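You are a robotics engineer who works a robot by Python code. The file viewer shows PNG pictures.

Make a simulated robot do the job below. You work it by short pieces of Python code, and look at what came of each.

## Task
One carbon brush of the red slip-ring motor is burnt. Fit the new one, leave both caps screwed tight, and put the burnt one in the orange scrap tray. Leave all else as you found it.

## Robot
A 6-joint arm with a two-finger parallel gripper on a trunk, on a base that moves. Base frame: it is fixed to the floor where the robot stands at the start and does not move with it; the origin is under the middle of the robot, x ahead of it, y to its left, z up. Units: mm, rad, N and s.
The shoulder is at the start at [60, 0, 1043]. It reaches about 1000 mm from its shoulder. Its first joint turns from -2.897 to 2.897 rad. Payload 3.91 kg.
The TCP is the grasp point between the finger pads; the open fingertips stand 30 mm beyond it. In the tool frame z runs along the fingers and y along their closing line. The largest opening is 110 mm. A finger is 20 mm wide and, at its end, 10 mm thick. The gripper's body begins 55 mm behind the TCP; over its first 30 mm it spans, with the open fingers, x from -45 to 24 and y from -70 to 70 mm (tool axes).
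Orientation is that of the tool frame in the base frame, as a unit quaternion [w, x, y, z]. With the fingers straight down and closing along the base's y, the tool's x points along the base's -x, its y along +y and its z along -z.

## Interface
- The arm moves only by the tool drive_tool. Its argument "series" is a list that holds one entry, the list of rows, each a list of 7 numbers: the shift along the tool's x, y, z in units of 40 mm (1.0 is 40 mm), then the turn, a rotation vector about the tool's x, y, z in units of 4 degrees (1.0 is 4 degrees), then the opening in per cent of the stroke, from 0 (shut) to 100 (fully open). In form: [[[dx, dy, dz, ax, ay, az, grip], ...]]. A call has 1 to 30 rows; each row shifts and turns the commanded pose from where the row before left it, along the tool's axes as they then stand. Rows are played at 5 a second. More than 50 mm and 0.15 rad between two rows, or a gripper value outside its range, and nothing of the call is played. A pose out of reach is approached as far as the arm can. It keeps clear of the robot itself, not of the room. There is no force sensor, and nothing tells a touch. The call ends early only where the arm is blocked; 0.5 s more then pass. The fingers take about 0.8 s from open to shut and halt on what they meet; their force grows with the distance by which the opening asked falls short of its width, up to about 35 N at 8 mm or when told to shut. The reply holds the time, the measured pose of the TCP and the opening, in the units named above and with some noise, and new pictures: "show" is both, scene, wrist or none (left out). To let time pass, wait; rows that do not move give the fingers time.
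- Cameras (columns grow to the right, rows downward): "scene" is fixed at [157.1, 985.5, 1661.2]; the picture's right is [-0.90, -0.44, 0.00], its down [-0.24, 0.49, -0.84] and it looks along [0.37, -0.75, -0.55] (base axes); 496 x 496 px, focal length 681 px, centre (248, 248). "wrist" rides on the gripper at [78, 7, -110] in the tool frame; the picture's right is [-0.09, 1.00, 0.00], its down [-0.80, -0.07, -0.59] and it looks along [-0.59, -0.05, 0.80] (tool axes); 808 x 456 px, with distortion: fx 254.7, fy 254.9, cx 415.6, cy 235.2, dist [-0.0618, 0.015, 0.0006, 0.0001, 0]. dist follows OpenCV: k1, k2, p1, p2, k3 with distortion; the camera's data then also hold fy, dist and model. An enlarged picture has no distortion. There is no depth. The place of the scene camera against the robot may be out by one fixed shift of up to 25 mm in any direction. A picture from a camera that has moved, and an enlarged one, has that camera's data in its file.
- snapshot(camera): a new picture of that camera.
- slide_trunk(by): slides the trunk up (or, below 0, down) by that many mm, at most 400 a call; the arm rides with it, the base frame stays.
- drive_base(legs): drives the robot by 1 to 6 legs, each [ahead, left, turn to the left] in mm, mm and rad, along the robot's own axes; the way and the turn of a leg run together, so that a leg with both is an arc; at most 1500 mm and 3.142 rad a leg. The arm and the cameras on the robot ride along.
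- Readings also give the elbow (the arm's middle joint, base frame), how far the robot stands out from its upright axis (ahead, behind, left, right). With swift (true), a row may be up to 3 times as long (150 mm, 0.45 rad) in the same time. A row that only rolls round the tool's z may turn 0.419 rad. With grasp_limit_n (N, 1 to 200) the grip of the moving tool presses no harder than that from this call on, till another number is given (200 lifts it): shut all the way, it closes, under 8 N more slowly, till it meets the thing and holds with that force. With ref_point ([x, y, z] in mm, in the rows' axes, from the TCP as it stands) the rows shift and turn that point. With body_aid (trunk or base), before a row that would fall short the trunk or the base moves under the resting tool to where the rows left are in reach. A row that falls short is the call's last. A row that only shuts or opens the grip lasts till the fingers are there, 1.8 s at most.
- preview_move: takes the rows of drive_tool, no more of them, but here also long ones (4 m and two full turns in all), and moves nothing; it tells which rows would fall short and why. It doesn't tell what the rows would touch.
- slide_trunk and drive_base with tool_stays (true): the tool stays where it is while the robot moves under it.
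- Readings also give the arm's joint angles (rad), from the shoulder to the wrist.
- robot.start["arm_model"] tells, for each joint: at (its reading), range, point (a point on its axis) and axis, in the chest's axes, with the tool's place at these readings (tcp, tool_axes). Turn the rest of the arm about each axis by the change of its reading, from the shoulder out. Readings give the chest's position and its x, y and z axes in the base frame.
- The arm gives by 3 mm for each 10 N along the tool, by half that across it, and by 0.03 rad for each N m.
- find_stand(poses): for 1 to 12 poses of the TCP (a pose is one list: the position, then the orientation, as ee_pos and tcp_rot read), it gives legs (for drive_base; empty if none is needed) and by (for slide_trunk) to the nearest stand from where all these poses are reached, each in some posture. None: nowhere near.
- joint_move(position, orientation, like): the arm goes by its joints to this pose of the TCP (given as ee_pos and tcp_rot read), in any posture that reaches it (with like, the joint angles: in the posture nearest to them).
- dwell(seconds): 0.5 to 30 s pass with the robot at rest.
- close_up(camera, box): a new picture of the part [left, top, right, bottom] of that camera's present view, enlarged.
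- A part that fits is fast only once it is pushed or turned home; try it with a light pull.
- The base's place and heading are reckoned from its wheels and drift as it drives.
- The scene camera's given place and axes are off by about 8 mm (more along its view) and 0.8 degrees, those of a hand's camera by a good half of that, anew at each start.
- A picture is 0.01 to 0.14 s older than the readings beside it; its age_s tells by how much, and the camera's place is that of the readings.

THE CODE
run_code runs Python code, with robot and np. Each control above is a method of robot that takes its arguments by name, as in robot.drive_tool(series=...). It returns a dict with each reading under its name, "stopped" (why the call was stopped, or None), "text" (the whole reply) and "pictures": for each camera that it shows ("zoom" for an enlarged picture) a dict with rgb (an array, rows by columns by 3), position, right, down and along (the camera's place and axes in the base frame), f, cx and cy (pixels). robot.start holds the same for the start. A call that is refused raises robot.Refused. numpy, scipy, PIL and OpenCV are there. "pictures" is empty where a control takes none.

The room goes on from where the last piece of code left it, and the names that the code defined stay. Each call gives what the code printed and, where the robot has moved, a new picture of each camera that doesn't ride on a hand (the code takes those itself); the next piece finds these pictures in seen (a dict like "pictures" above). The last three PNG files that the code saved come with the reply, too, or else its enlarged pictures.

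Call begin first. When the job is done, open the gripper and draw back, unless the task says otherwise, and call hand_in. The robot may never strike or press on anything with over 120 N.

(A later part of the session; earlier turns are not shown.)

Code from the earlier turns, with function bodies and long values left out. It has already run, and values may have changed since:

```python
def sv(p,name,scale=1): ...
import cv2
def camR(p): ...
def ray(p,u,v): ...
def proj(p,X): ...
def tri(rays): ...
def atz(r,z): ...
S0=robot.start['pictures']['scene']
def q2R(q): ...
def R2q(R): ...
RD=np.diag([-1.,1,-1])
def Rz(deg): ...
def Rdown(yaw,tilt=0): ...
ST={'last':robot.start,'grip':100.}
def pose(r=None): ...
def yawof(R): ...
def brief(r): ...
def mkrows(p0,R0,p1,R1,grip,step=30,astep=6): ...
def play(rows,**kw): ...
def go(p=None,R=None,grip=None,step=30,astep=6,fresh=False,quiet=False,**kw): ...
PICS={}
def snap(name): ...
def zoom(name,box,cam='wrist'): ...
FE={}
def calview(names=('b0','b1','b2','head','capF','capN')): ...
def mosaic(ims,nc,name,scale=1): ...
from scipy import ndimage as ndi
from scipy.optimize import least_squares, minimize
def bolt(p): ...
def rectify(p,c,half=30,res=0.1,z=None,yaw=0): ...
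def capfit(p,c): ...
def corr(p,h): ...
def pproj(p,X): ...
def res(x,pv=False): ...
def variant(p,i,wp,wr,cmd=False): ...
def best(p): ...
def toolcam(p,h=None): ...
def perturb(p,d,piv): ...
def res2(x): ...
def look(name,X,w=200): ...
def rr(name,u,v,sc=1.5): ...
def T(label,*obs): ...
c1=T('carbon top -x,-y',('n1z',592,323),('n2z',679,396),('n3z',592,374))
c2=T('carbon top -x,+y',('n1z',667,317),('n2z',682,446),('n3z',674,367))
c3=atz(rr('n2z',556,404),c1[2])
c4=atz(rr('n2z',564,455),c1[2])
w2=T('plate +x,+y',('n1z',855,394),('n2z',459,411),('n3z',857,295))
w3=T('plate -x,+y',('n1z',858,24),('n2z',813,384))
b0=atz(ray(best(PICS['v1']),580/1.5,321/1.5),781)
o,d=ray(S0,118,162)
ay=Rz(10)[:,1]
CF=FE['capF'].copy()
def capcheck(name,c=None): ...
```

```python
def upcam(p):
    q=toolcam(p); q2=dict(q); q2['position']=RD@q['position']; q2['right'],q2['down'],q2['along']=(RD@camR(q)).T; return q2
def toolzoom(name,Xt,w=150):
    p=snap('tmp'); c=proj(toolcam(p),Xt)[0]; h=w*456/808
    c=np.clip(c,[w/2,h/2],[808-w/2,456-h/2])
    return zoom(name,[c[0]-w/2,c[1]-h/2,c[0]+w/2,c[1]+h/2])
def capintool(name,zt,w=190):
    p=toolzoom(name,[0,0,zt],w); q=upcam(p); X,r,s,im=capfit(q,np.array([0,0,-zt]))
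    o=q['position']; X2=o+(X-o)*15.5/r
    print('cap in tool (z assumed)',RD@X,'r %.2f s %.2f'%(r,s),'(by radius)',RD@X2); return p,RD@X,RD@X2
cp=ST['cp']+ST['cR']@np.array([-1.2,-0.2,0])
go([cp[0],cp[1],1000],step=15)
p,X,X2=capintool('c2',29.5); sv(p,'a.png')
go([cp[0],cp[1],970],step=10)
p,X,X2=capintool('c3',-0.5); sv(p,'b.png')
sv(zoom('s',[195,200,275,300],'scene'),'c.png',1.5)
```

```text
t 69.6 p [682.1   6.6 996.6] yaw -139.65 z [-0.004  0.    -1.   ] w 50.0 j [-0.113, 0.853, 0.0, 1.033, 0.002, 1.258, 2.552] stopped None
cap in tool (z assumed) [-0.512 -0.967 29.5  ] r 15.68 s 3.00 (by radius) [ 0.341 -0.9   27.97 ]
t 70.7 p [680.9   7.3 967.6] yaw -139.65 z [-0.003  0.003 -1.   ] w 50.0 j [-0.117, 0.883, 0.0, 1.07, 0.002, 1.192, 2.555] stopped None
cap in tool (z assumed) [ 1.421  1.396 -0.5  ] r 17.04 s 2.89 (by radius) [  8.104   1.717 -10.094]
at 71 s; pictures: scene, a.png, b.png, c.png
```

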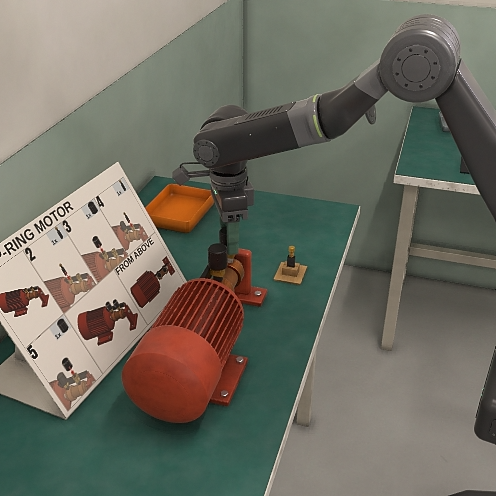

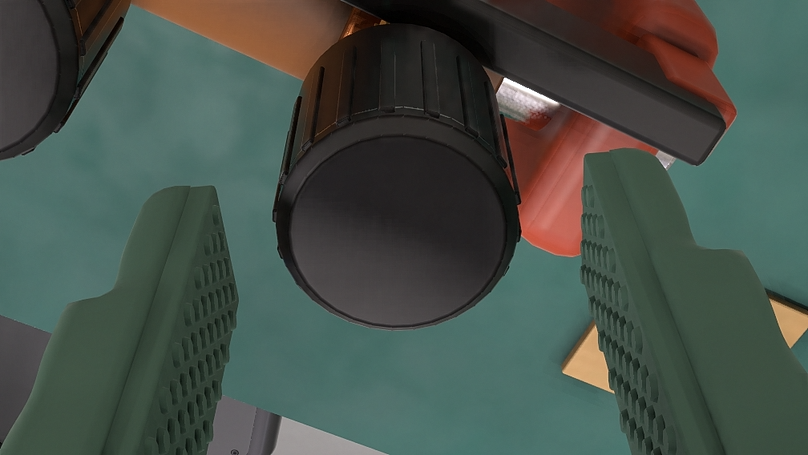

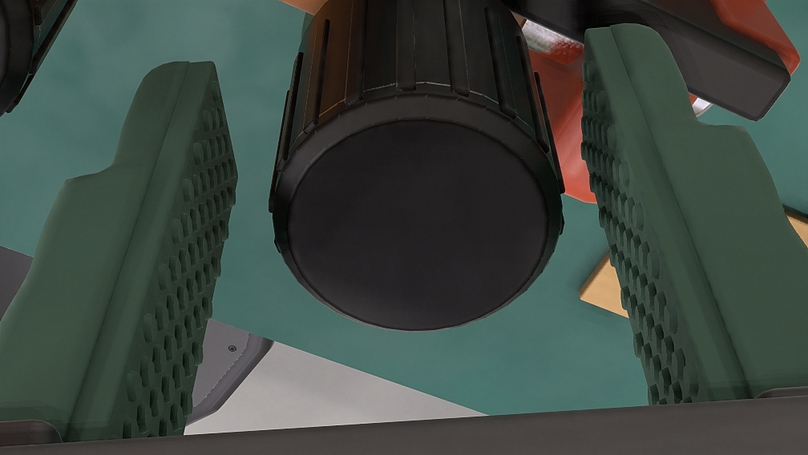

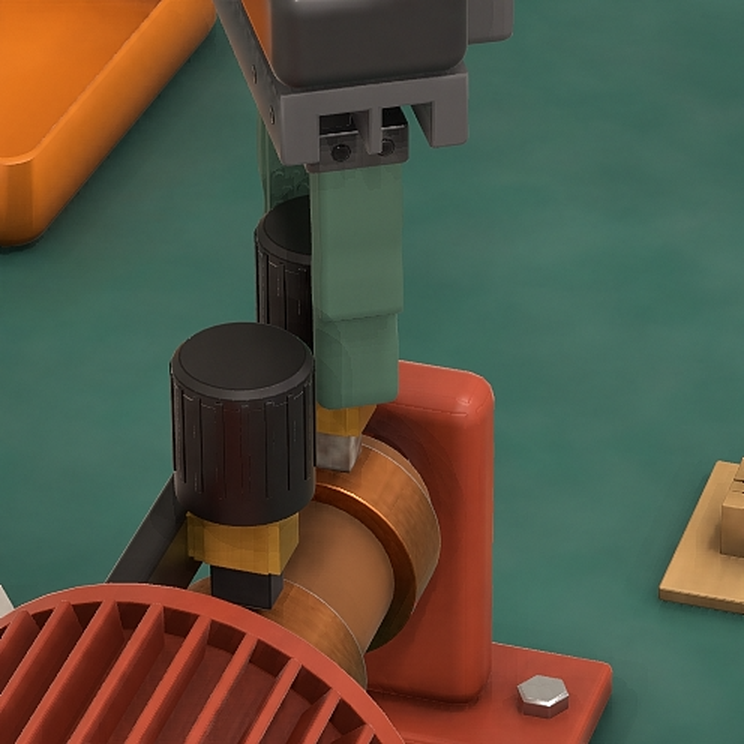

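```python
print(tri([rr('c1',1019,158,1.3),rr('c2',724,121,1),rr('c3',791,78,1)]))
print(tri([rr('c1',985,222,1.3),rr('c2',701,165,1),rr('c3',761,120,1)]))
def capfit(p,c,rr_=(148,164)):
    im=rectify(p,c,30,0.1); g=cv2.GaussianBlur(im.astype(np.float32).mean(2),(0,0),1.5)
    dk=np.clip(cv2.GaussianBlur(g,(0,0),5)-g,-3,3)
    best_=None
    for r in np.arange(rr_[0],rr_[1],1):
        k=np.zeros((361,361),np.float32); cv2.circle(k,(180,180),int(r),1,2); k/=k.sum()
        s=cv2.matchTemplate(dk,k,cv2.TM_CCORR); _,mx,_,loc=cv2.minMaxLoc(s)
        if best_ is None or mx>best_[0]: best_=(mx,loc[0]+180,loc[1]+180,r)
    t=np.linspace(0,2*np.pi,360,endpoint=False)
    dk2=np.clip(cv2.GaussianBlur(g,(0,0),5)-g,-6,6)
    f=lambda x:-ndi.map_coordinates(dk2,[x[1]+x[2]*np.sin(t),x[0]+x[2]*np.cos(t)],order=1).mean()
    x=minimize(f,np.array(best_[1:],float),method='Nelder-Mead',options=dict(initial_simplex=np.array(best_[1:],float)+np.vstack([np.zeros(3),np.eye(3)]))).x
    X=np.array(c)+np.array([(x[0]-299.5)*.1,-(x[1]-299.5)*.1,0])
    im=np.clip(im.astype(float)*2,0,255).astype(np.uint8)
    for a in t[::15]: cv2.circle(im,(int(round(x[0]+x[2]*np.cos(a))),int(round(x[1]+x[2]*np.sin(a)))),2,(255,0,0),-1)
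    return X,x[2]*.1,-f(x),im
p,X,X2=capintool('c3',-1.8)
go([682.0,7.0,972],step=10)
p,X,X2=capintool('c3',0); sv(p,'a.png')
```

```text
(array([713.444, -43.209, 922.343]), [0.6815743367644533, 0.9275287458258129, 0.29465375977217295])
(array([704.264, -47.842, 918.1  ]), [0.47222577344948286, 0.6881610795405642, 0.21725145065196416])
cap in tool (z assumed) [ 0.518  1.333 -1.8  ] r 15.47 s 5.61 (by radius) [ 0.359  1.326 -1.578]
t 71.2 p [681.2   6.7 969.5] yaw -139.65 z [-0.004  0.    -1.   ] w 50.0 j [-0.117, 0.881, 0.0, 1.063, 0.002, 1.199, 2.555] stopped None
cap in tool (z assumed) [0.487 1.01  0.   ] r 15.39 s 5.59 (by radius) [-0.028  0.983  0.733]
at 71 s; pictures: scene, a.png
```

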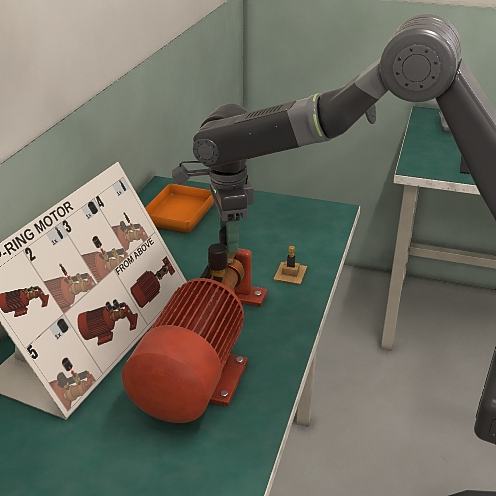

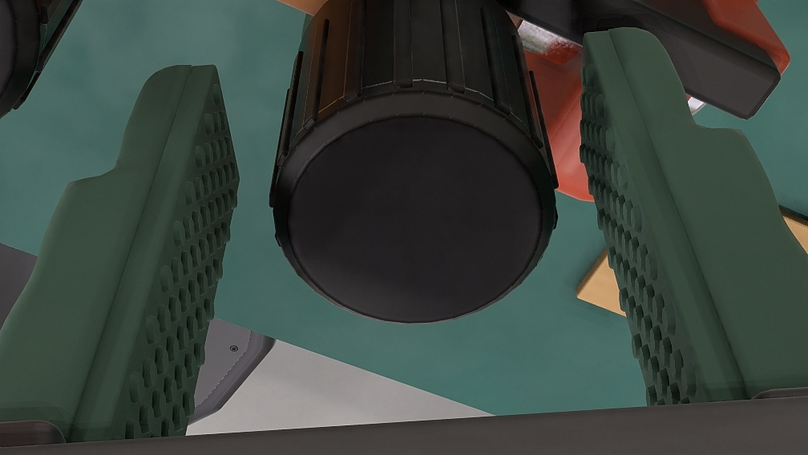

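```python
go(ST['cp']+ST['cR']@np.array([0.2,0.8,0]))
print(ST['cp'])
go(grip=0)
p,X,X2=capintool('g0',0); ims=[p['rgb']]
go(R=Rdown(-110),astep=3)
p,X,X2=capintool('g1',0); ims.append(p['rgb'])
mosaic(ims,2,'a.png')
```

```text
t 71.7 p [681.7   6.3 970.2] yaw -139.65 z [-0.004  0.    -1.   ] w 50.0 j [-0.115, 0.883, 0.0, 1.061, 0.002, 1.201, 2.553] stopped None
[682.667   6.516 972.   ]
t 73.2 p [681.8   6.5 970.4] yaw -139.65 z [-0.004  0.    -1.   ] w 34.0 j [-0.115, 0.883, 0.0, 1.061, 0.0, 1.201, 2.553] stopped None
cap in tool (z assumed) [ 0.811 -0.081  0.   ] r 15.32 s 5.46 (by radius) [-0.068 -0.14   1.257]
t 75.5 p [681.9   6.4 970.6] yaw -109.95 z [-0.002 -0.004 -1.   ] w 33.8 j [-0.117, 0.881, 0.0, 1.063, -0.003, 1.197, 2.035] stopped None
cap in tool (z assumed) [ 0.808 -0.039  0.   ] r 15.34 s 5.62 (by radius) [ 0.014 -0.092  1.136]
at 75 s; pictures: scene, a.png
```

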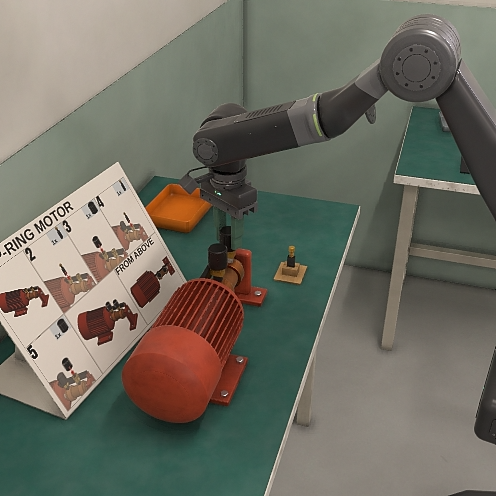

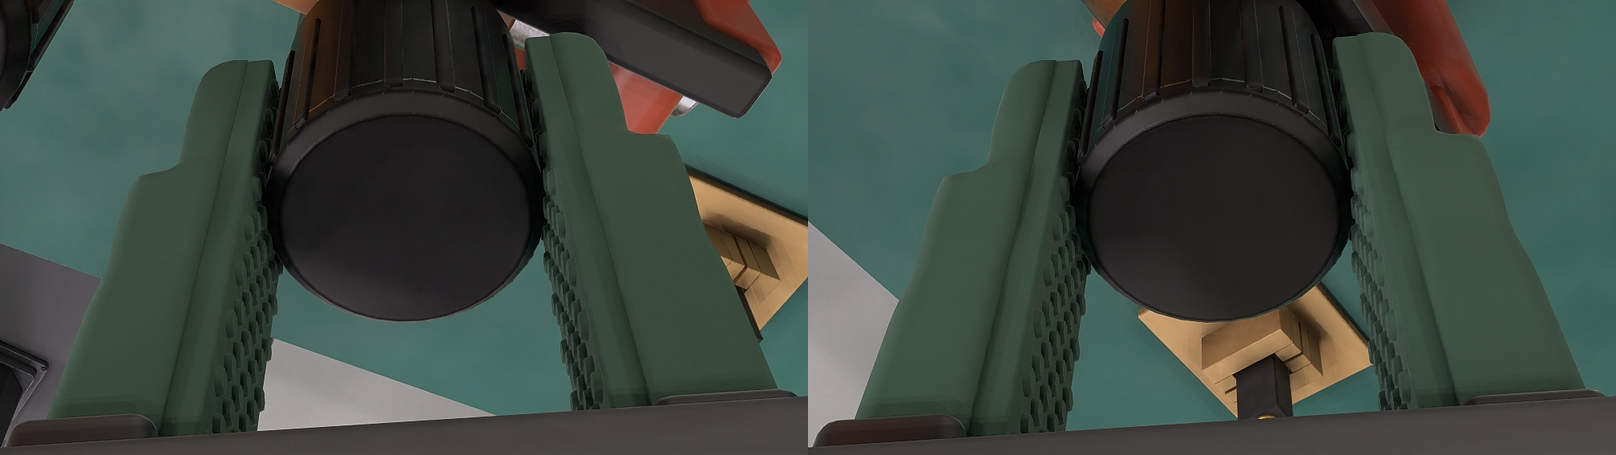

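```python
ims=[];sc=[]
for k,yaw in enumerate((-50,10,70)):
    go(ST['cp']+[0,0,0.5],Rdown(yaw),astep=5)
    p,X,X2=capintool('g',0); ims.append(p['rgb'])
    sc.append(zoom('s',[190,205,273,288],'scene')['rgb'])
mosaic(ims,2,'a.png'); mosaic(sc,3,'b.png')
```

```text
t 78.2 p [682.5   6.9 971.6] yaw -49.90 z [ 0.003 -0.003 -1.   ] w 33.8 j [-0.117, 0.881, 0.0, 1.065, -0.003, 1.194, 0.988] stopped None
cap in tool (z assumed) [ 0.858 -0.018  0.   ] r 15.32 s 5.15 (by radius) [-0.028 -0.077  1.268]
t 80.9 p [682.7   7.3 971.9] yaw 10.21 z [ 0.    -0.002 -1.   ] w 33.8 j [-0.117, 0.881, 0.0, 1.061, 0.0, 1.196, -0.061] stopped None
cap in tool (z assumed) [ 0.865 -0.038  0.   ] r 15.30 s 4.82 (by radius) [-0.104 -0.103  1.387]
t 83.6 p [683.    6.7 971.9] yaw 70.30 z [ 0.     0.003 -1.   ] w 33.8 j [-0.115, 0.88, 0.0, 1.063, 0.003, 1.197, -1.112] stopped None
cap in tool (z assumed) [ 0.933 -0.016  0.   ] r 15.32 s 4.91 (by radius) [ 0.041 -0.075  1.278]
at 84 s; pictures: scene, a.png, b.png
```

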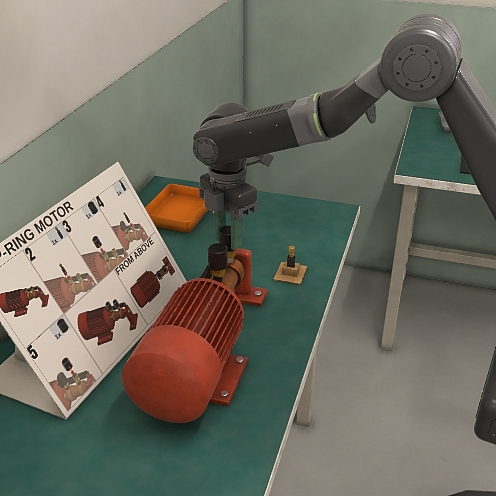

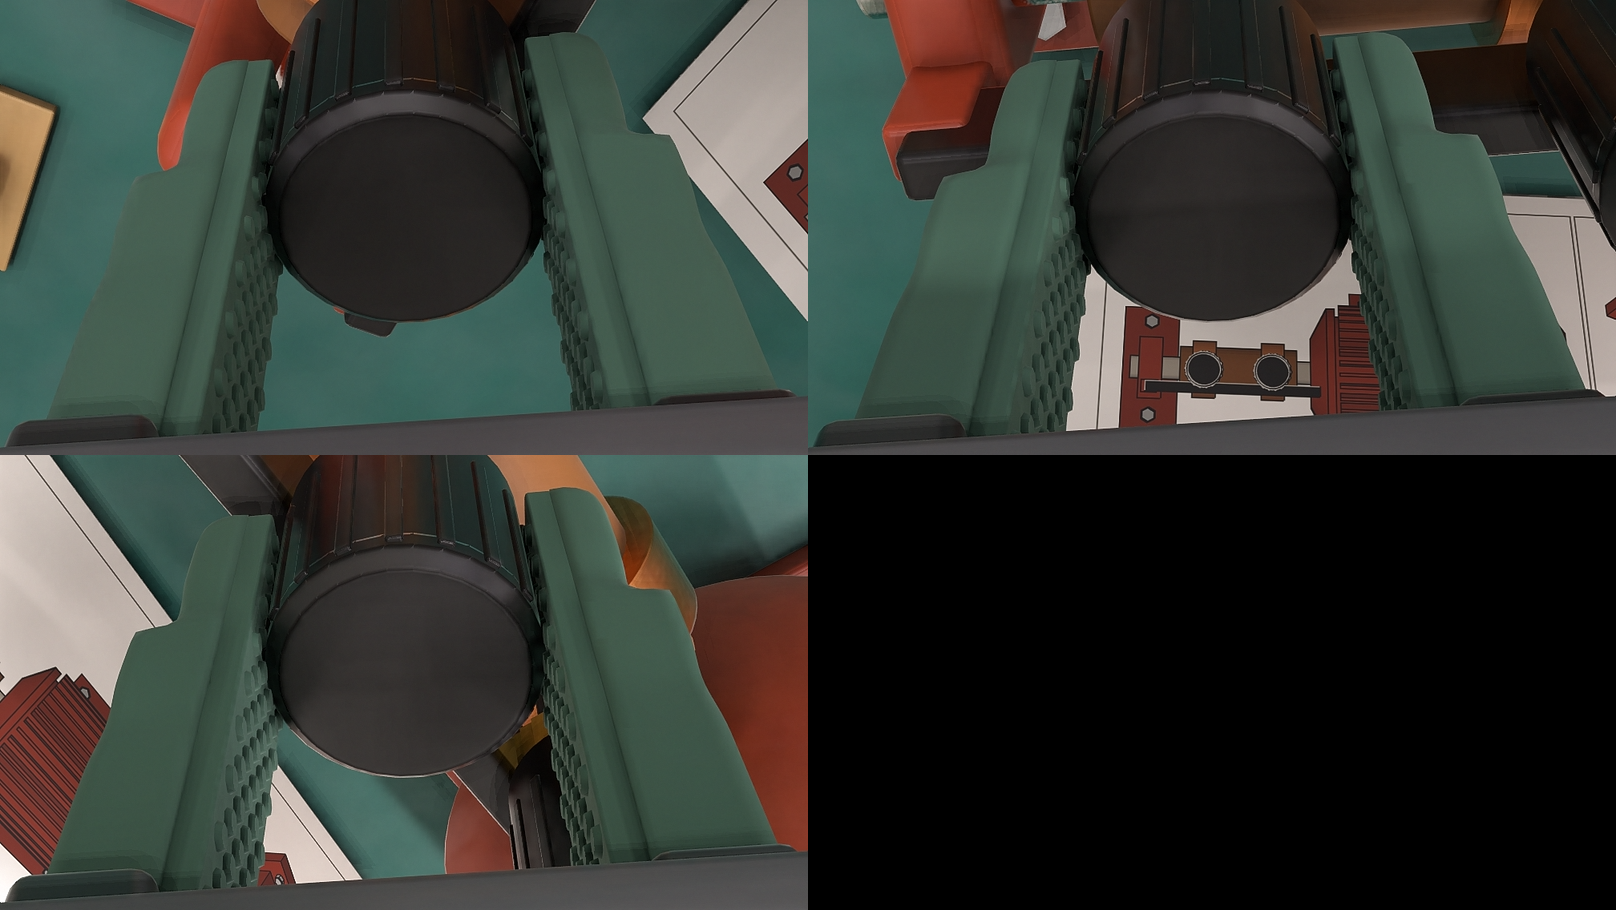

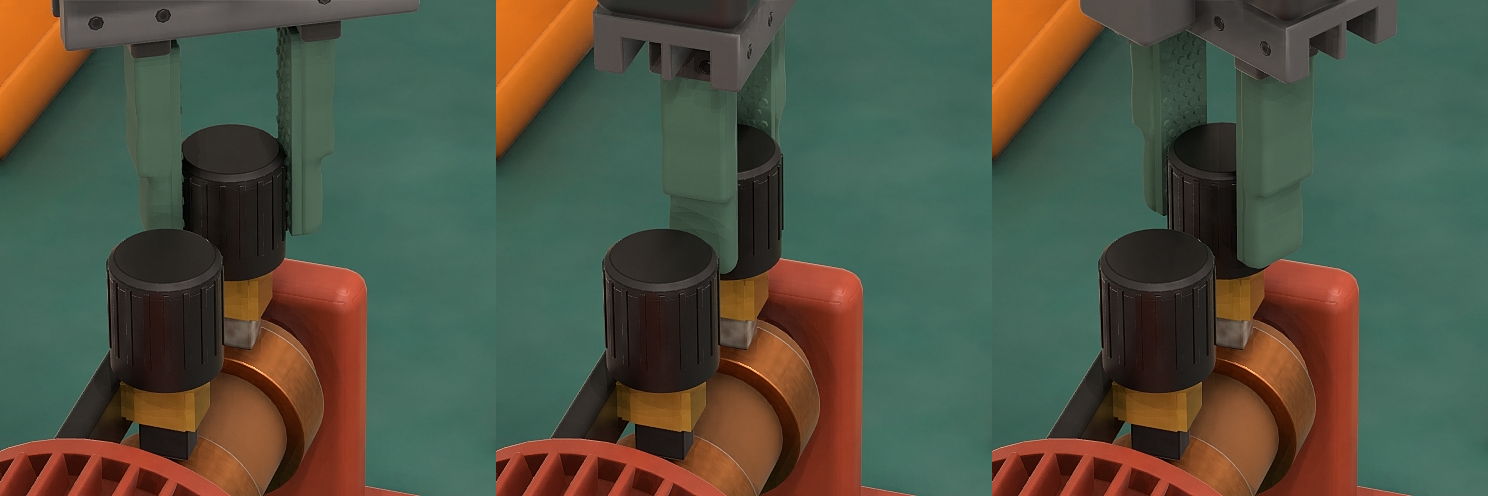

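```python
sc=[]
for k,yaw in enumerate((100,130,170)):
    go(ST['cp']+[0,0,0.6],Rdown(yaw),astep=5)
    sc.append(zoom('s',[190,205,273,288],'scene')['rgb'])
go(ST['cp']+[0,0,2.5])
sc.append(zoom('s',[190,205,273,288],'scene')['rgb'])
print(ST['cp'])
p,X,X2=capintool('g',0); sv(p,'a.png'); mosaic(sc,4,'b.png')
```

```text
t 85.1 p [682.8   6.8 972. ] yaw 100.30 z [-0.002  0.001 -1.   ] w 33.8 j [-0.115, 0.881, 0.0, 1.059, 0.003, 1.201, -1.635] stopped None
t 86.6 p [682.6   6.7 972.2] yaw 130.10 z [-0.001  0.003 -1.   ] w 33.8 j [-0.115, 0.88, 0.0, 1.061, 0.002, 1.201, -2.159] stopped None
t 88.5 p [682.5   6.4 972.4] yaw 170.02 z [-0.002  0.    -1.   ] w 33.8 j [-0.115, 0.88, 0.0, 1.061, 0.002, 1.201, -2.854] stopped None
t 88.9 p [682.5   6.4 972.4] yaw 170.13 z [-0.004  0.002 -1.   ] w 33.8 j [-0.115, 0.88, 0.0, 1.061, 0.002, 1.203, -2.855] stopped None
[682.667   6.516 977.8  ]
cap in tool (z assumed) [ 0.885 -0.05   0.   ] r 15.34 s 5.30 (by radius) [ 0.097 -0.103  1.129]
at 89 s; pictures: scene, a.png, b.png
```

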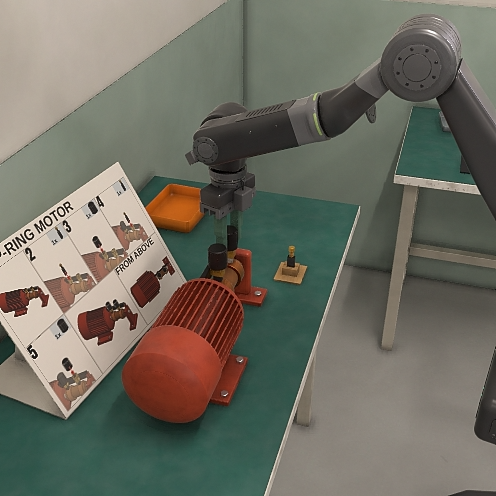

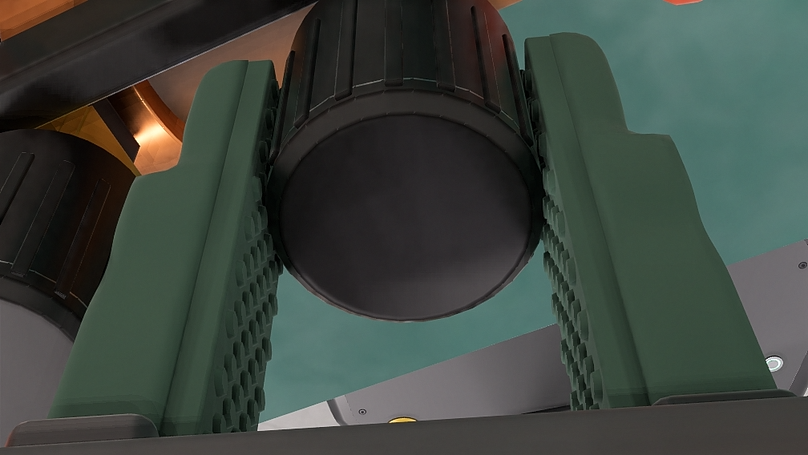

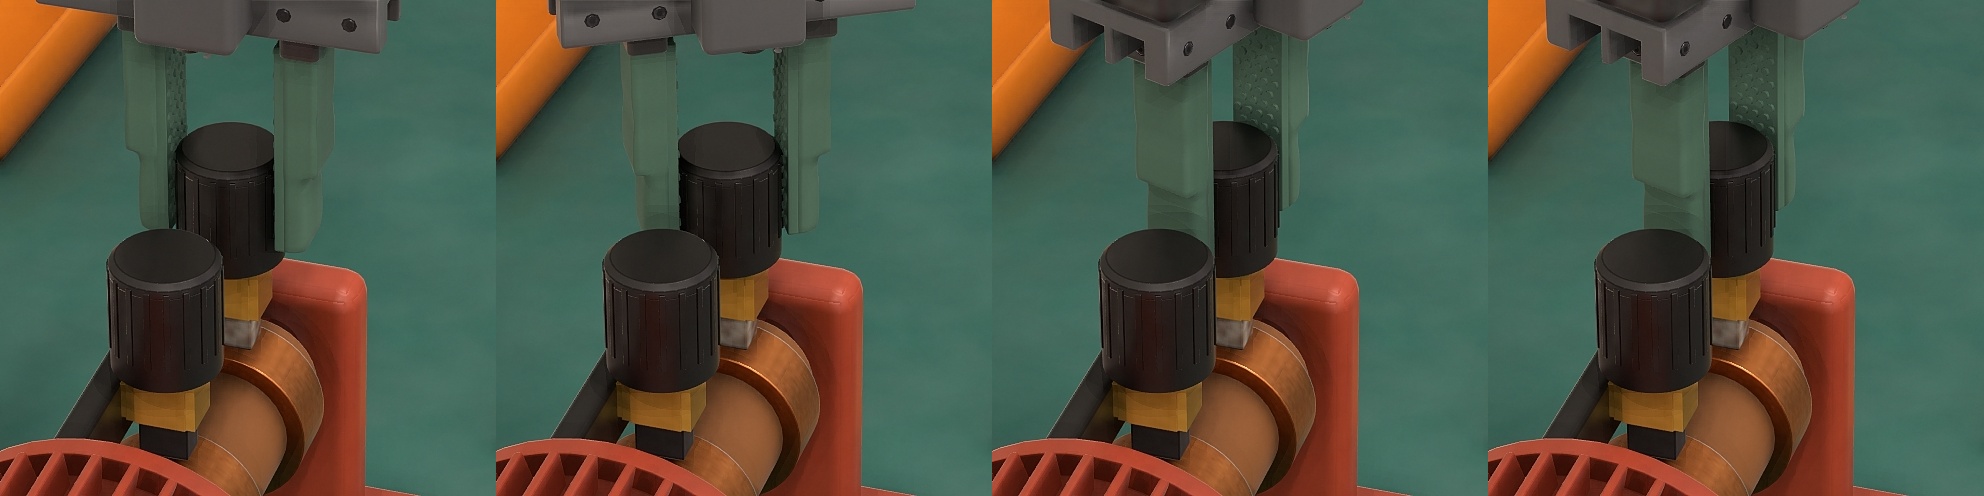

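```python
go([682.7,6.6,974])
go(grip=45)
go(R=Rdown(20),astep=8,quiet=True); go(R=Rdown(-140),astep=8)
p,X,X2=capintool('g',0)
go(grip=0)
p,X,X2=capintool('g',0); sv(p,'a.png')
go(ST['cp']+[0,0,2])
for k,yaw in enumerate(range(-110,171,30)):
    r=go(ST['cp']+[0,0,0.2],Rdown(yaw),astep=5)
    if ST['cp'][2]-r['ee_pos'][2]<2.2: print('maybe free'); break
print(ST['cp'])
sv(zoom('s',[190,205,273,288],'scene'),'b.png',1.5)
```

```text
t 89.5 p [682.5   6.4 972.4] yaw 170.13 z [-0.002  0.    -1.   ] w 33.8 j [-0.115, 0.881, 0.0, 1.061, 0.002, 1.201, -2.855] stopped None
t 90.5 p [681.8   6.3 969.8] yaw 170.13 z [-0.004  0.002 -1.   ] w 49.8 j [-0.115, 0.881, 0.0, 1.061, 0.002, 1.201, -2.855] stopped None
t 99.0 p [683.    6.9 971.3] yaw -139.61 z [-0.007  0.002 -1.   ] w 49.8 j [-0.113, 0.883, 0.0, 1.056, 0.0, 1.208, 2.553] stopped None
cap in tool (z assumed) [ 0.529 -0.765  0.   ] r 15.40 s 5.39 (by radius) [ 0.042 -0.802  0.694]
t 100.2 p [682.9   6.  971.8] yaw -139.76 z [-0.003  0.001 -1.   ] w 33.6 j [-0.115, 0.881, 0.0, 1.061, 0.002, 1.201, 2.552] stopped None
cap in tool (z assumed) [ 0.949 -0.068  0.   ] r 15.40 s 5.53 (by radius) [ 0.457 -0.101  0.705]
t 100.6 p [683.    6.  971.9] yaw -139.76 z [-0.004  0.001 -1.   ] w 33.6 j [-0.115, 0.881, 0.0, 1.061, 0.002, 1.201, 2.552] stopped None
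t 102.2 p [683.3   5.8 972. ] yaw -109.38 z [-0.005 -0.003 -1.   ] w 33.6 j [-0.115, 0.881, 0.0, 1.059, -0.002, 1.204, 2.026] stopped None
t 103.7 p [681.5   5.6 972.7] yaw -79.70 z [-0.001 -0.002 -1.   ] w 33.6 j [-0.115, 0.88, 0.0, 1.061, -0.002, 1.203, 1.508] stopped None
t 105.2 p [681.9   5.7 972.9] yaw -49.54 z [ 0.  0. -1.] w 33.6 j [-0.115, 0.88, 0.0, 1.061, -0.003, 1.199, 0.983] stopped None
t 106.7 p [683.1   6.4 972. ] yaw -19.70 z [ 0.002 -0.002 -1.   ] w 33.6 j [-0.115, 0.878, 0.0, 1.063, -0.002, 1.196, 0.459] stopped None
t 108.3 p [683.1   6.8 972.2] yaw 10.21 z [ 0.002 -0.002 -1.   ] w 33.6 j [-0.117, 0.878, 0.0, 1.063, -0.002, 1.197, -0.061] stopped None
t 109.8 p [682.    7.8 972.2] yaw 40.24 z [ 0.003 -0.001 -1.   ] w 33.6 j [-0.117, 0.878, 0.0, 1.063, -0.002, 1.197, -0.586] stopped None
t 111.3 p [681.7   8.1 972.3] yaw 70.37 z [ 0.001 -0.002 -1.   ] w 33.6 j [-0.117, 0.878, 0.0, 1.063, 0.0, 1.197, -1.11] stopped None
t 112.9 p [682.1   7.1 974. ] yaw 100.30 z [ 0. -0. -1.] w 33.6 j [-0.117, 0.878, 0.0, 1.061, 0.0, 1.199, -1.634] stopped None
t 114.4 p [681.7   6.8 974.2] yaw 130.20 z [-0.001  0.003 -1.   ] w 33.6 j [-0.115, 0.876, 0.0, 1.063, 0.003, 1.199, -2.157] stopped None
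t 116.0 p [682.    7.6 972.9] yaw 160.55 z [-0.001  0.004 -1.   ] w 33.6 j [-0.113, 0.878, 0.0, 1.061, 0.005, 1.203, -2.69] stopped None
[682.7   6.6 978. ]
at 116 s; pictures: scene, a.png, b.png
```

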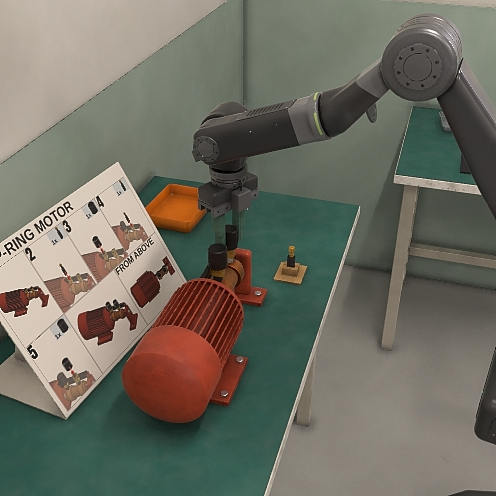

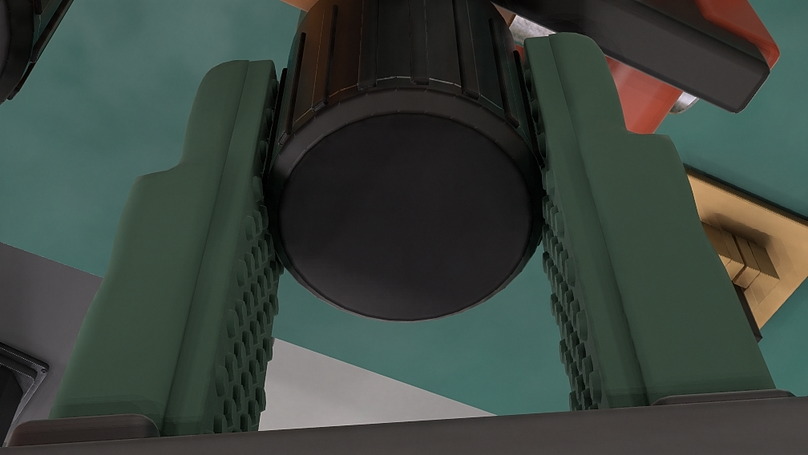

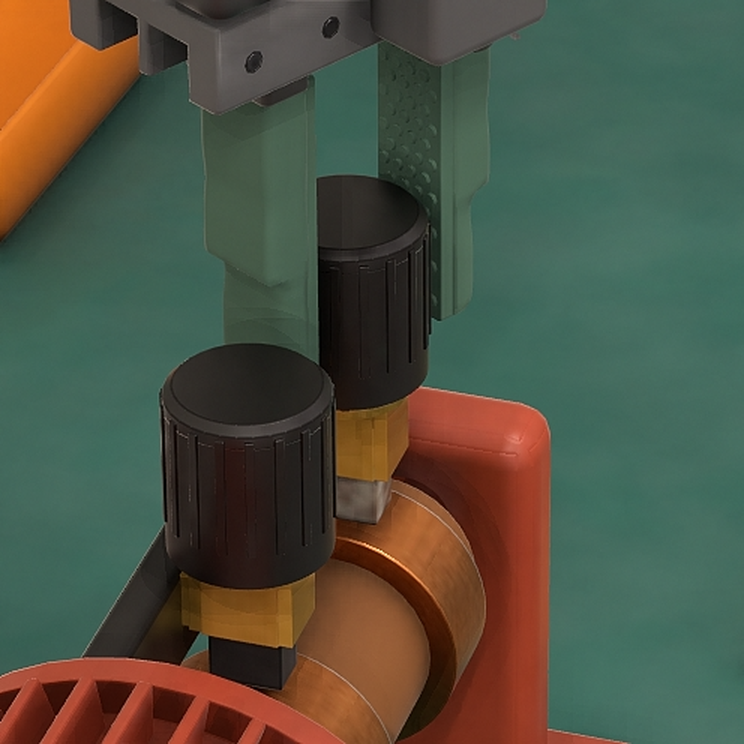

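```python
sc=[zoom('s',[190,205,273,288],'scene')['rgb']]
go(ST['cp']+[0,0,3])
sc.append(zoom('s',[190,205,273,288],'scene')['rgb'])
mosaic(sc,2,'b.png',1.5)
p,X,X2=capintool('g',0); sv(p,'a.png')
```

```text
t 116.3 p [682.    7.6 972.9] yaw 160.55 z [-0.003  0.005 -1.   ] w 33.6 j [-0.115, 0.876, 0.0, 1.063, 0.003, 1.203, -2.69] stopped None
cap in tool (z assumed) [ 0.934 -0.109  0.   ] r 15.40 s 5.42 (by radius) [ 0.444 -0.142  0.702]
at 116 s; pictures: scene, b.png, a.png
```

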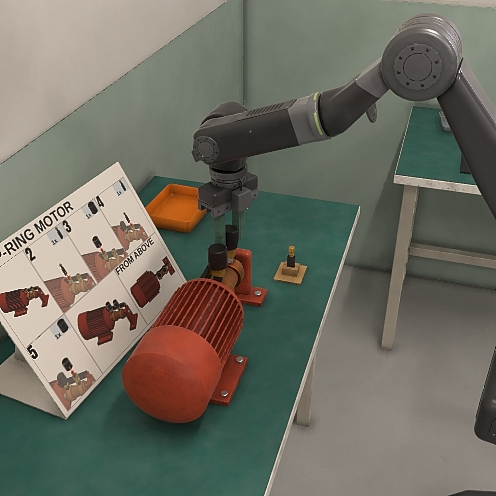

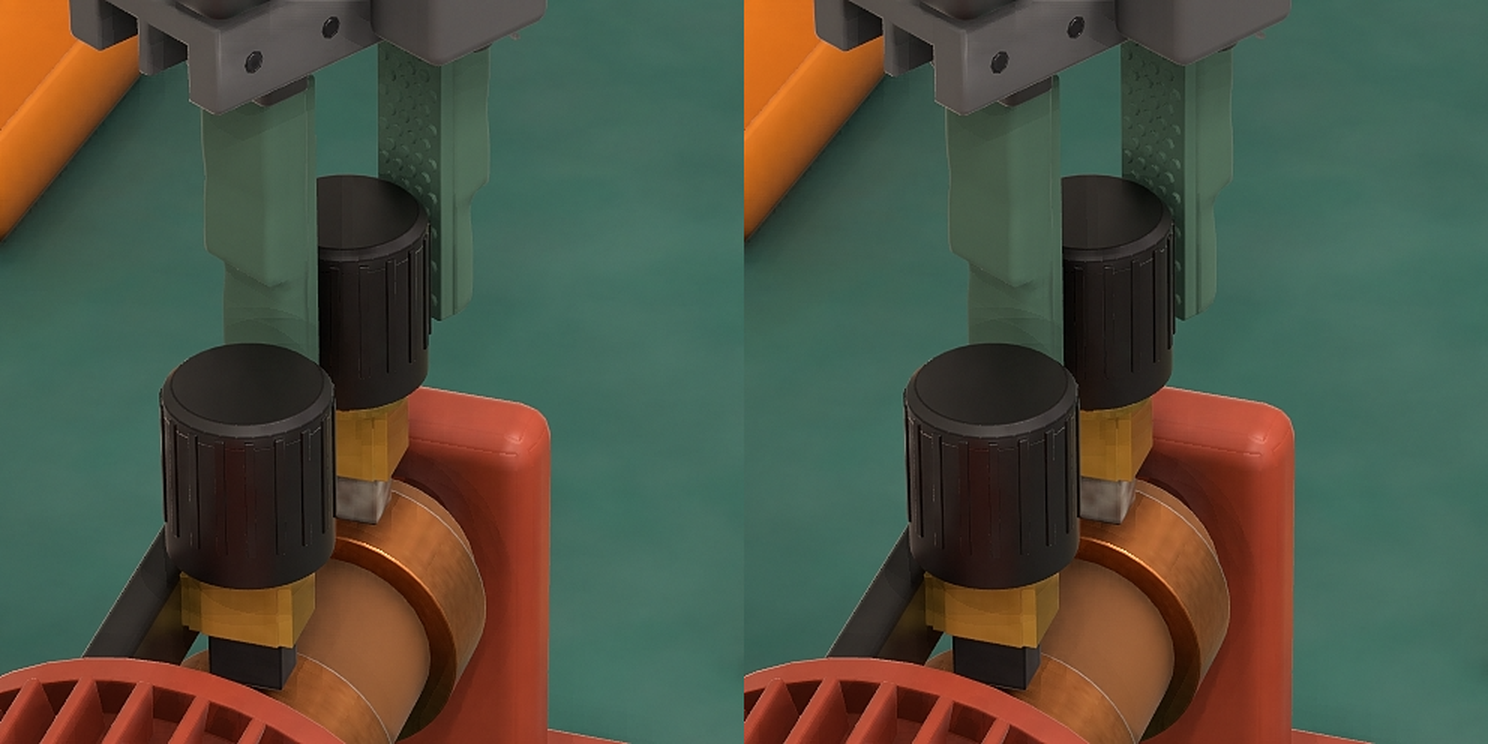

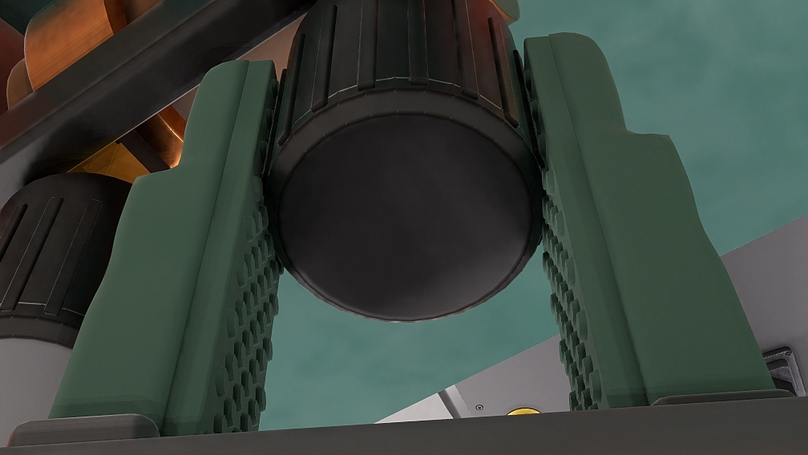

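```python
go([682.7,6.6,975.5])
go(grip=45)
go(R=Rdown(20),astep=8,quiet=True); go(R=Rdown(-140),astep=8)
go(grip=0)
p,X,X2=capintool('g',0); sv(p,'a.png')
go(ST['cp']+[0,0,3.5])
for k,yaw in enumerate(range(-110,171,30)):
    r=go(ST['cp']+[0,0,0.17],Rdown(yaw),astep=5)
    if ST['cp'][2]-r['ee_pos'][2]<3.2: print('maybe free'); break
print(ST['cp'])
sv(zoom('s',[190,205,273,288],'scene'),'b.png',1.5)
```

```text
t 116.8 p [682.    7.6 972.9] yaw 160.55 z [-0.003  0.005 -1.   ] w 33.6 j [-0.113, 0.88, 0.0, 1.058, 0.005, 1.203, -2.691] stopped None
t 117.8 p [682.8   5.2 970.8] yaw 160.19 z [-0.002  0.002 -1.   ] w 49.8 j [-0.112, 0.883, 0.0, 1.059, 0.003, 1.199, -2.684] stopped None
t 126.1 p [682.9   6.4 970.9] yaw -140.01 z [-0.006 -0.    -1.   ] w 49.8 j [-0.115, 0.885, 0.0, 1.056, 0.0, 1.206, 2.559] stopped None
t 127.4 p [682.3   6.8 970.9] yaw -140.01 z [-0.007  0.002 -1.   ] w 34.0 j [-0.115, 0.885, 0.0, 1.058, 0.002, 1.206, 2.557] stopped None
cap in tool (z assumed) [-1.148 -0.243  0.   ] r 15.75 s 5.42 (by radius) [ 0.044 -0.162 -1.661]
t 127.8 p [682.3   6.8 970.9] yaw -140.01 z [-0.007  0.002 -1.   ] w 34.0 j [-0.113, 0.883, 0.0, 1.059, 0.002, 1.206, 2.557] stopped None
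t 129.4 p [682.6   6.6 971.1] yaw -109.79 z [-0.006 -0.002 -1.   ] w 34.0 j [-0.115, 0.881, 0.0, 1.061, -0.002, 1.204, 2.032] stopped None
t 130.9 p [682.5   6.  971.6] yaw -80.02 z [-0.005 -0.006 -1.   ] w 34.0 j [-0.117, 0.881, 0.0, 1.061, -0.003, 1.203, 1.513] stopped None
t 132.4 p [682.8   6.2 971.8] yaw -49.80 z [-0.003 -0.005 -1.   ] w 34.0 j [-0.117, 0.88, 0.0, 1.063, -0.005, 1.201, 0.986] stopped None
t 133.9 p [683.    6.5 972. ] yaw -19.70 z [-0.001 -0.004 -1.   ] w 34.0 j [-0.117, 0.881, 0.0, 1.061, -0.005, 1.199, 0.461] stopped None
t 135.4 p [683.8   7.8 971.7] yaw 10.10 z [ 0.    -0.004 -1.   ] w 34.0 j [-0.117, 0.88, 0.0, 1.061, -0.005, 1.199, -0.056] stopped None
t 137.0 p [683.7   8.1 971.9] yaw 40.13 z [ 0.001 -0.004 -1.   ] w 34.0 j [-0.117, 0.878, 0.0, 1.065, -0.002, 1.196, -0.585] stopped None
t 138.5 p [682.5   6.5 971.8] yaw 70.46 z [ 0.001 -0.002 -1.   ] w 34.0 j [-0.117, 0.88, 0.0, 1.063, -0.003, 1.196, -1.112] stopped None
t 140.0 p [682.2   6.5 972. ] yaw 100.30 z [ 0.003 -0.003 -1.   ] w 33.9 j [-0.117, 0.878, 0.0, 1.065, -0.002, 1.196, -1.634] stopped None
t 141.5 p [681.    8.3 971.9] yaw 130.20 z [ 0.002  0.004 -1.   ] w 33.9 j [-0.115, 0.878, 0.0, 1.065, 0.002, 1.197, -2.157] stopped None
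t 143.1 p [680.8   8.  972.1] yaw 160.19 z [-0.003  0.005 -1.   ] w 33.9 j [-0.115, 0.878, 0.0, 1.063, 0.005, 1.201, -2.683] stopped None
[682.7   6.6 980.7]
at 143 s; pictures: scene, a.png, b.png
```

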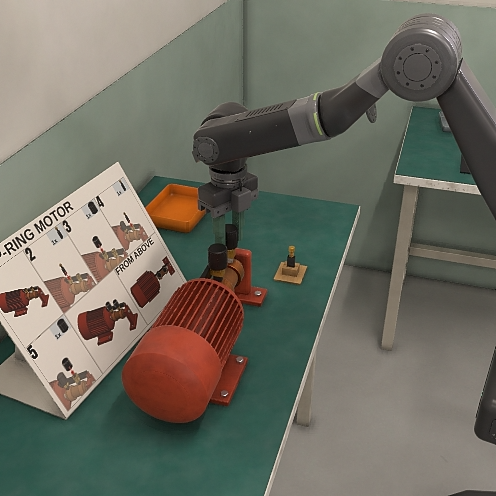

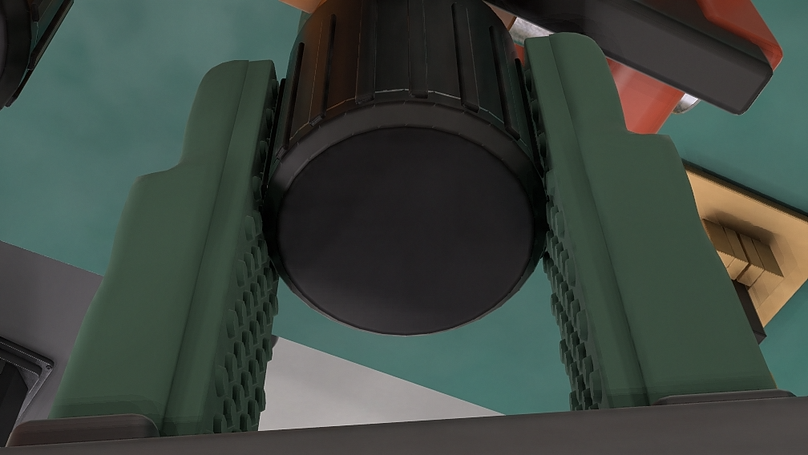

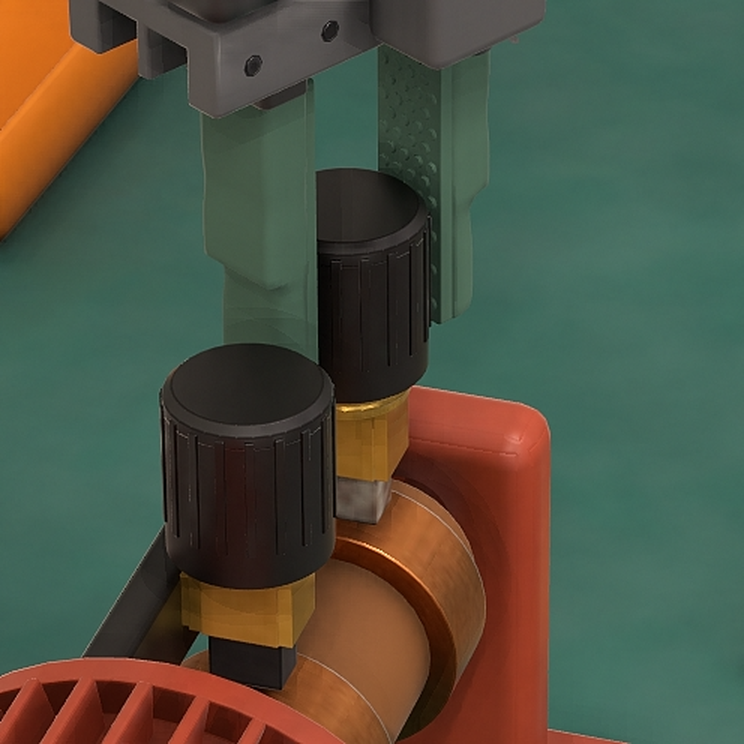

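```python
sc=[zoom('s',[190,205,273,288],'scene')['rgb']]
r=go(ST['cp']+[0,0,2.5]); print(r['text'])
sc.append(zoom('s',[190,205,273,288],'scene')['rgb'])
mosaic(sc,2,'b.png',1.5)
p,X,X2=capintool('g',0)
```

```text
t 143.5 p [680.8   8.  972.1] yaw 160.30 z [-0.004  0.003 -1.   ] w 33.9 j [-0.115, 0.878, 0.0, 1.063, 0.005, 1.201, -2.686] stopped None
time: 143.5
ee_pos: [680.8, 8.0, 972.1]
tcp_rot: [-0.001, 0.985, -0.171, -0.002]
gripper_width: 33.9
joint angles: [-0.115, 0.878, 0.0, 1.063, 0.005, 1.201, -2.686]
elbow: [357.1, 34.1, 1355.6]
joints allow a turn about the tool's z of: [5.585, -0.175]
trunk travel left (down, up): [-458.0, 82.0]
robot x, y, heading: [-4.4, 0.2, -0.002]
stands out: [780.0, 280.0, 280.0, 280.0]
chest position: [3.2, -0.1, 1041.9]
chest axes: [[1.0, 0.0001, -0.002], [-0.0001, 1.0, -0.0005], [0.002, 0.0005, 1.0]]
cap in tool (z assumed) [-1.01  -0.218  0.   ] r 15.75 s 5.11 (by radius) [ 0.219 -0.135 -1.716]
at 144 s; pictures: scene, b.png
```

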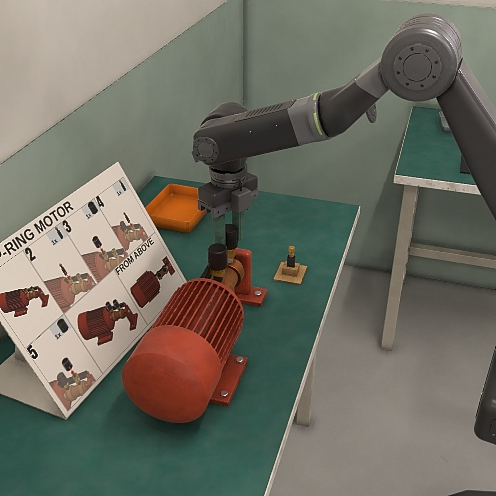

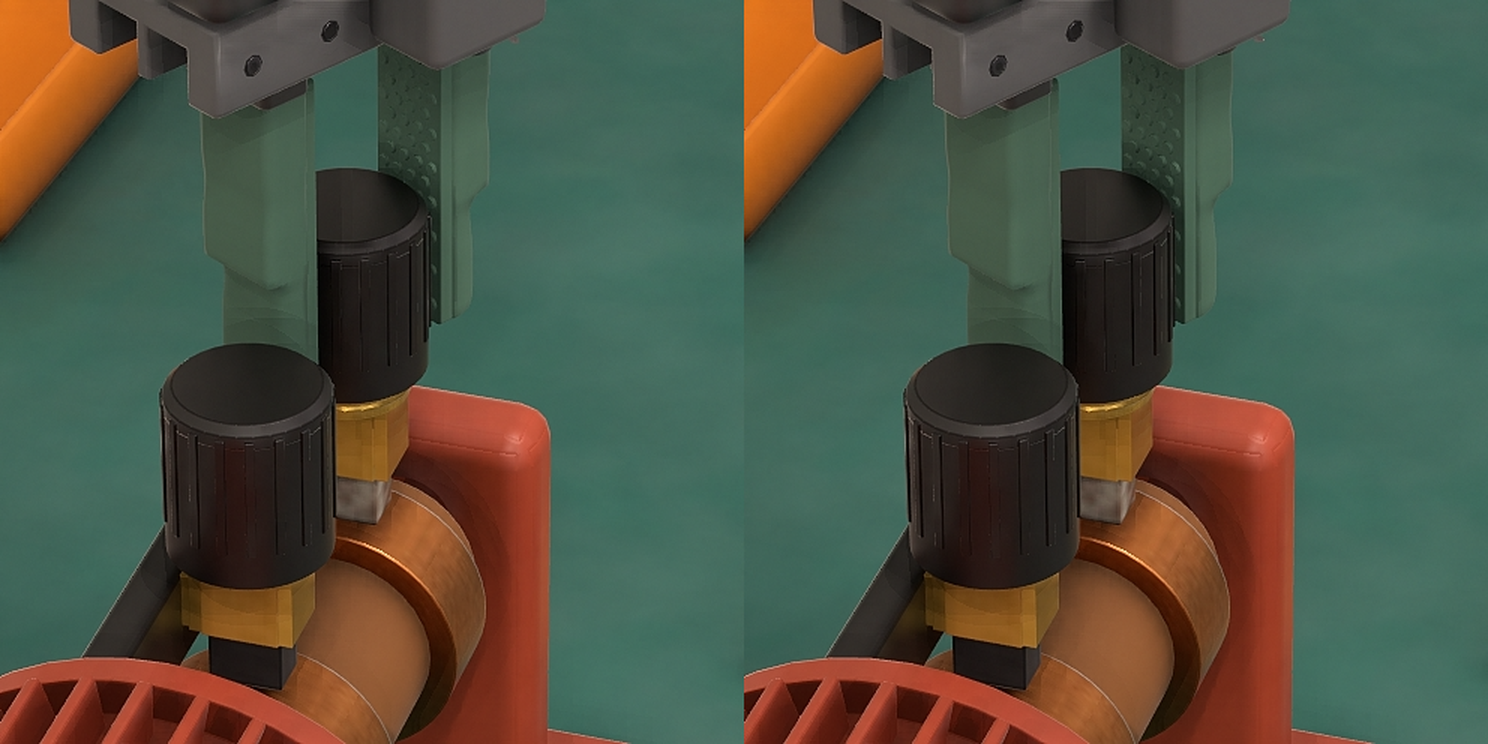

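```python
go([682.7,6.6,979])
go(grip=45)
r=go(R=Rdown(20),astep=8,quiet=True); r=go(R=Rdown(-140),astep=8)
dz=975.3-r['ee_pos'][2]; go(ST['cp']+[0,0,dz]); print(ST['cp'])
r=go(grip=0); z0=r['ee_pos'][2]
p,X,X2=capintool('g',0); sv(p,'a.png')
go(ST['cp']+[0,0,3.5])
for k,yaw in enumerate(range(-110,171,30)):
    r=go(ST['cp']+[0,0,0.17],Rdown(yaw),astep=5)
    if r['ee_pos'][2]-z0-0.17*k>2.2: print('maybe free'); break
print(ST['cp'])
sv(zoom('s',[190,205,273,288],'scene'),'b.png',1.5)
```

```text
t 144.0 p [680.9   8.  972.1] yaw 160.42 z [-0.005  0.005 -1.   ] w 33.9 j [-0.115, 0.881, 0.0, 1.059, 0.005, 1.204, -2.686] stopped None
t 144.8 p [683.1   6.7 971.5] yaw 160.42 z [ 0.001 -0.004 -1.   ] w 49.8 j [-0.117, 0.881, 0.0, 1.059, -0.003, 1.199, -2.683] stopped None
t 153.1 p [683.3   6.4 973. ] yaw -139.76 z [-0.009  0.001 -1.   ] w 49.8 j [-0.115, 0.883, 0.0, 1.054, 0.002, 1.21, 2.552] stopped None
t 153.5 p [681.9   6.1 974.1] yaw -139.50 z [-0.007  0.002 -1.   ] w 49.8 j [-0.115, 0.88, 0.0, 1.052, 0.0, 1.215, 2.548] stopped None
[682.7   6.6 981.3]
t 154.7 p [682.3   8.3 975.2] yaw -139.87 z [-0.004  0.001 -1.   ] w 33.8 j [-0.115, 0.878, 0.0, 1.056, 0.0, 1.21, 2.557] stopped None
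cap in tool (z assumed) [ 0.674 -0.107  0.   ] r 15.43 s 5.58 (by radius) [ 0.353 -0.128  0.458]
t 155.1 p [682.4   8.3 975.2] yaw -139.87 z [-0.006 -0.    -1.   ] w 33.8 j [-0.115, 0.878, 0.0, 1.058, 0.0, 1.211, 2.557] stopped None
t 156.7 p [682.7   8.  975.3] yaw -109.79 z [-0.006  0.001 -1.   ] w 33.8 j [-0.115, 0.878, 0.0, 1.058, -0.002, 1.211, 2.032] stopped None
t 158.1 p [682.7   6.2 974.2] yaw -80.02 z [-0.004 -0.005 -1.   ] w 33.8 j [-0.117, 0.878, 0.0, 1.058, -0.003, 1.211, 1.515] stopped None
t 159.7 p [683.    6.4 974.4] yaw -50.05 z [-0.004 -0.003 -1.   ] w 33.8 j [-0.117, 0.876, 0.0, 1.058, -0.003, 1.21, 0.99] stopped None
t 161.3 p [682.9   6.4 975.1] yaw -19.70 z [-0.002 -0.002 -1.   ] w 33.8 j [-0.117, 0.876, 0.0, 1.058, -0.003, 1.208, 0.463] stopped None
t 162.8 p [682.9   6.8 975.3] yaw 10.10 z [ 0.    -0.002 -1.   ] w 33.8 j [-0.117, 0.874, 0.0, 1.061, -0.003, 1.204, -0.058] stopped None
t 164.4 p [683.7   6.8 977.7] yaw 40.24 z [-0.003 -0.003 -1.   ] w 33.8 j [-0.115, 0.874, 0.0, 1.052, -0.002, 1.215, -0.586] stopped None
t 166.0 p [682.3   7.  978.9] yaw 70.21 z [-0.    -0.003 -1.   ] w 33.8 j [-0.115, 0.871, 0.0, 1.058, -0.002, 1.21, -1.108] stopped None
maybe free
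[682.7    6.6  985.99]
at 166 s; pictures: scene, a.png, b.png
```

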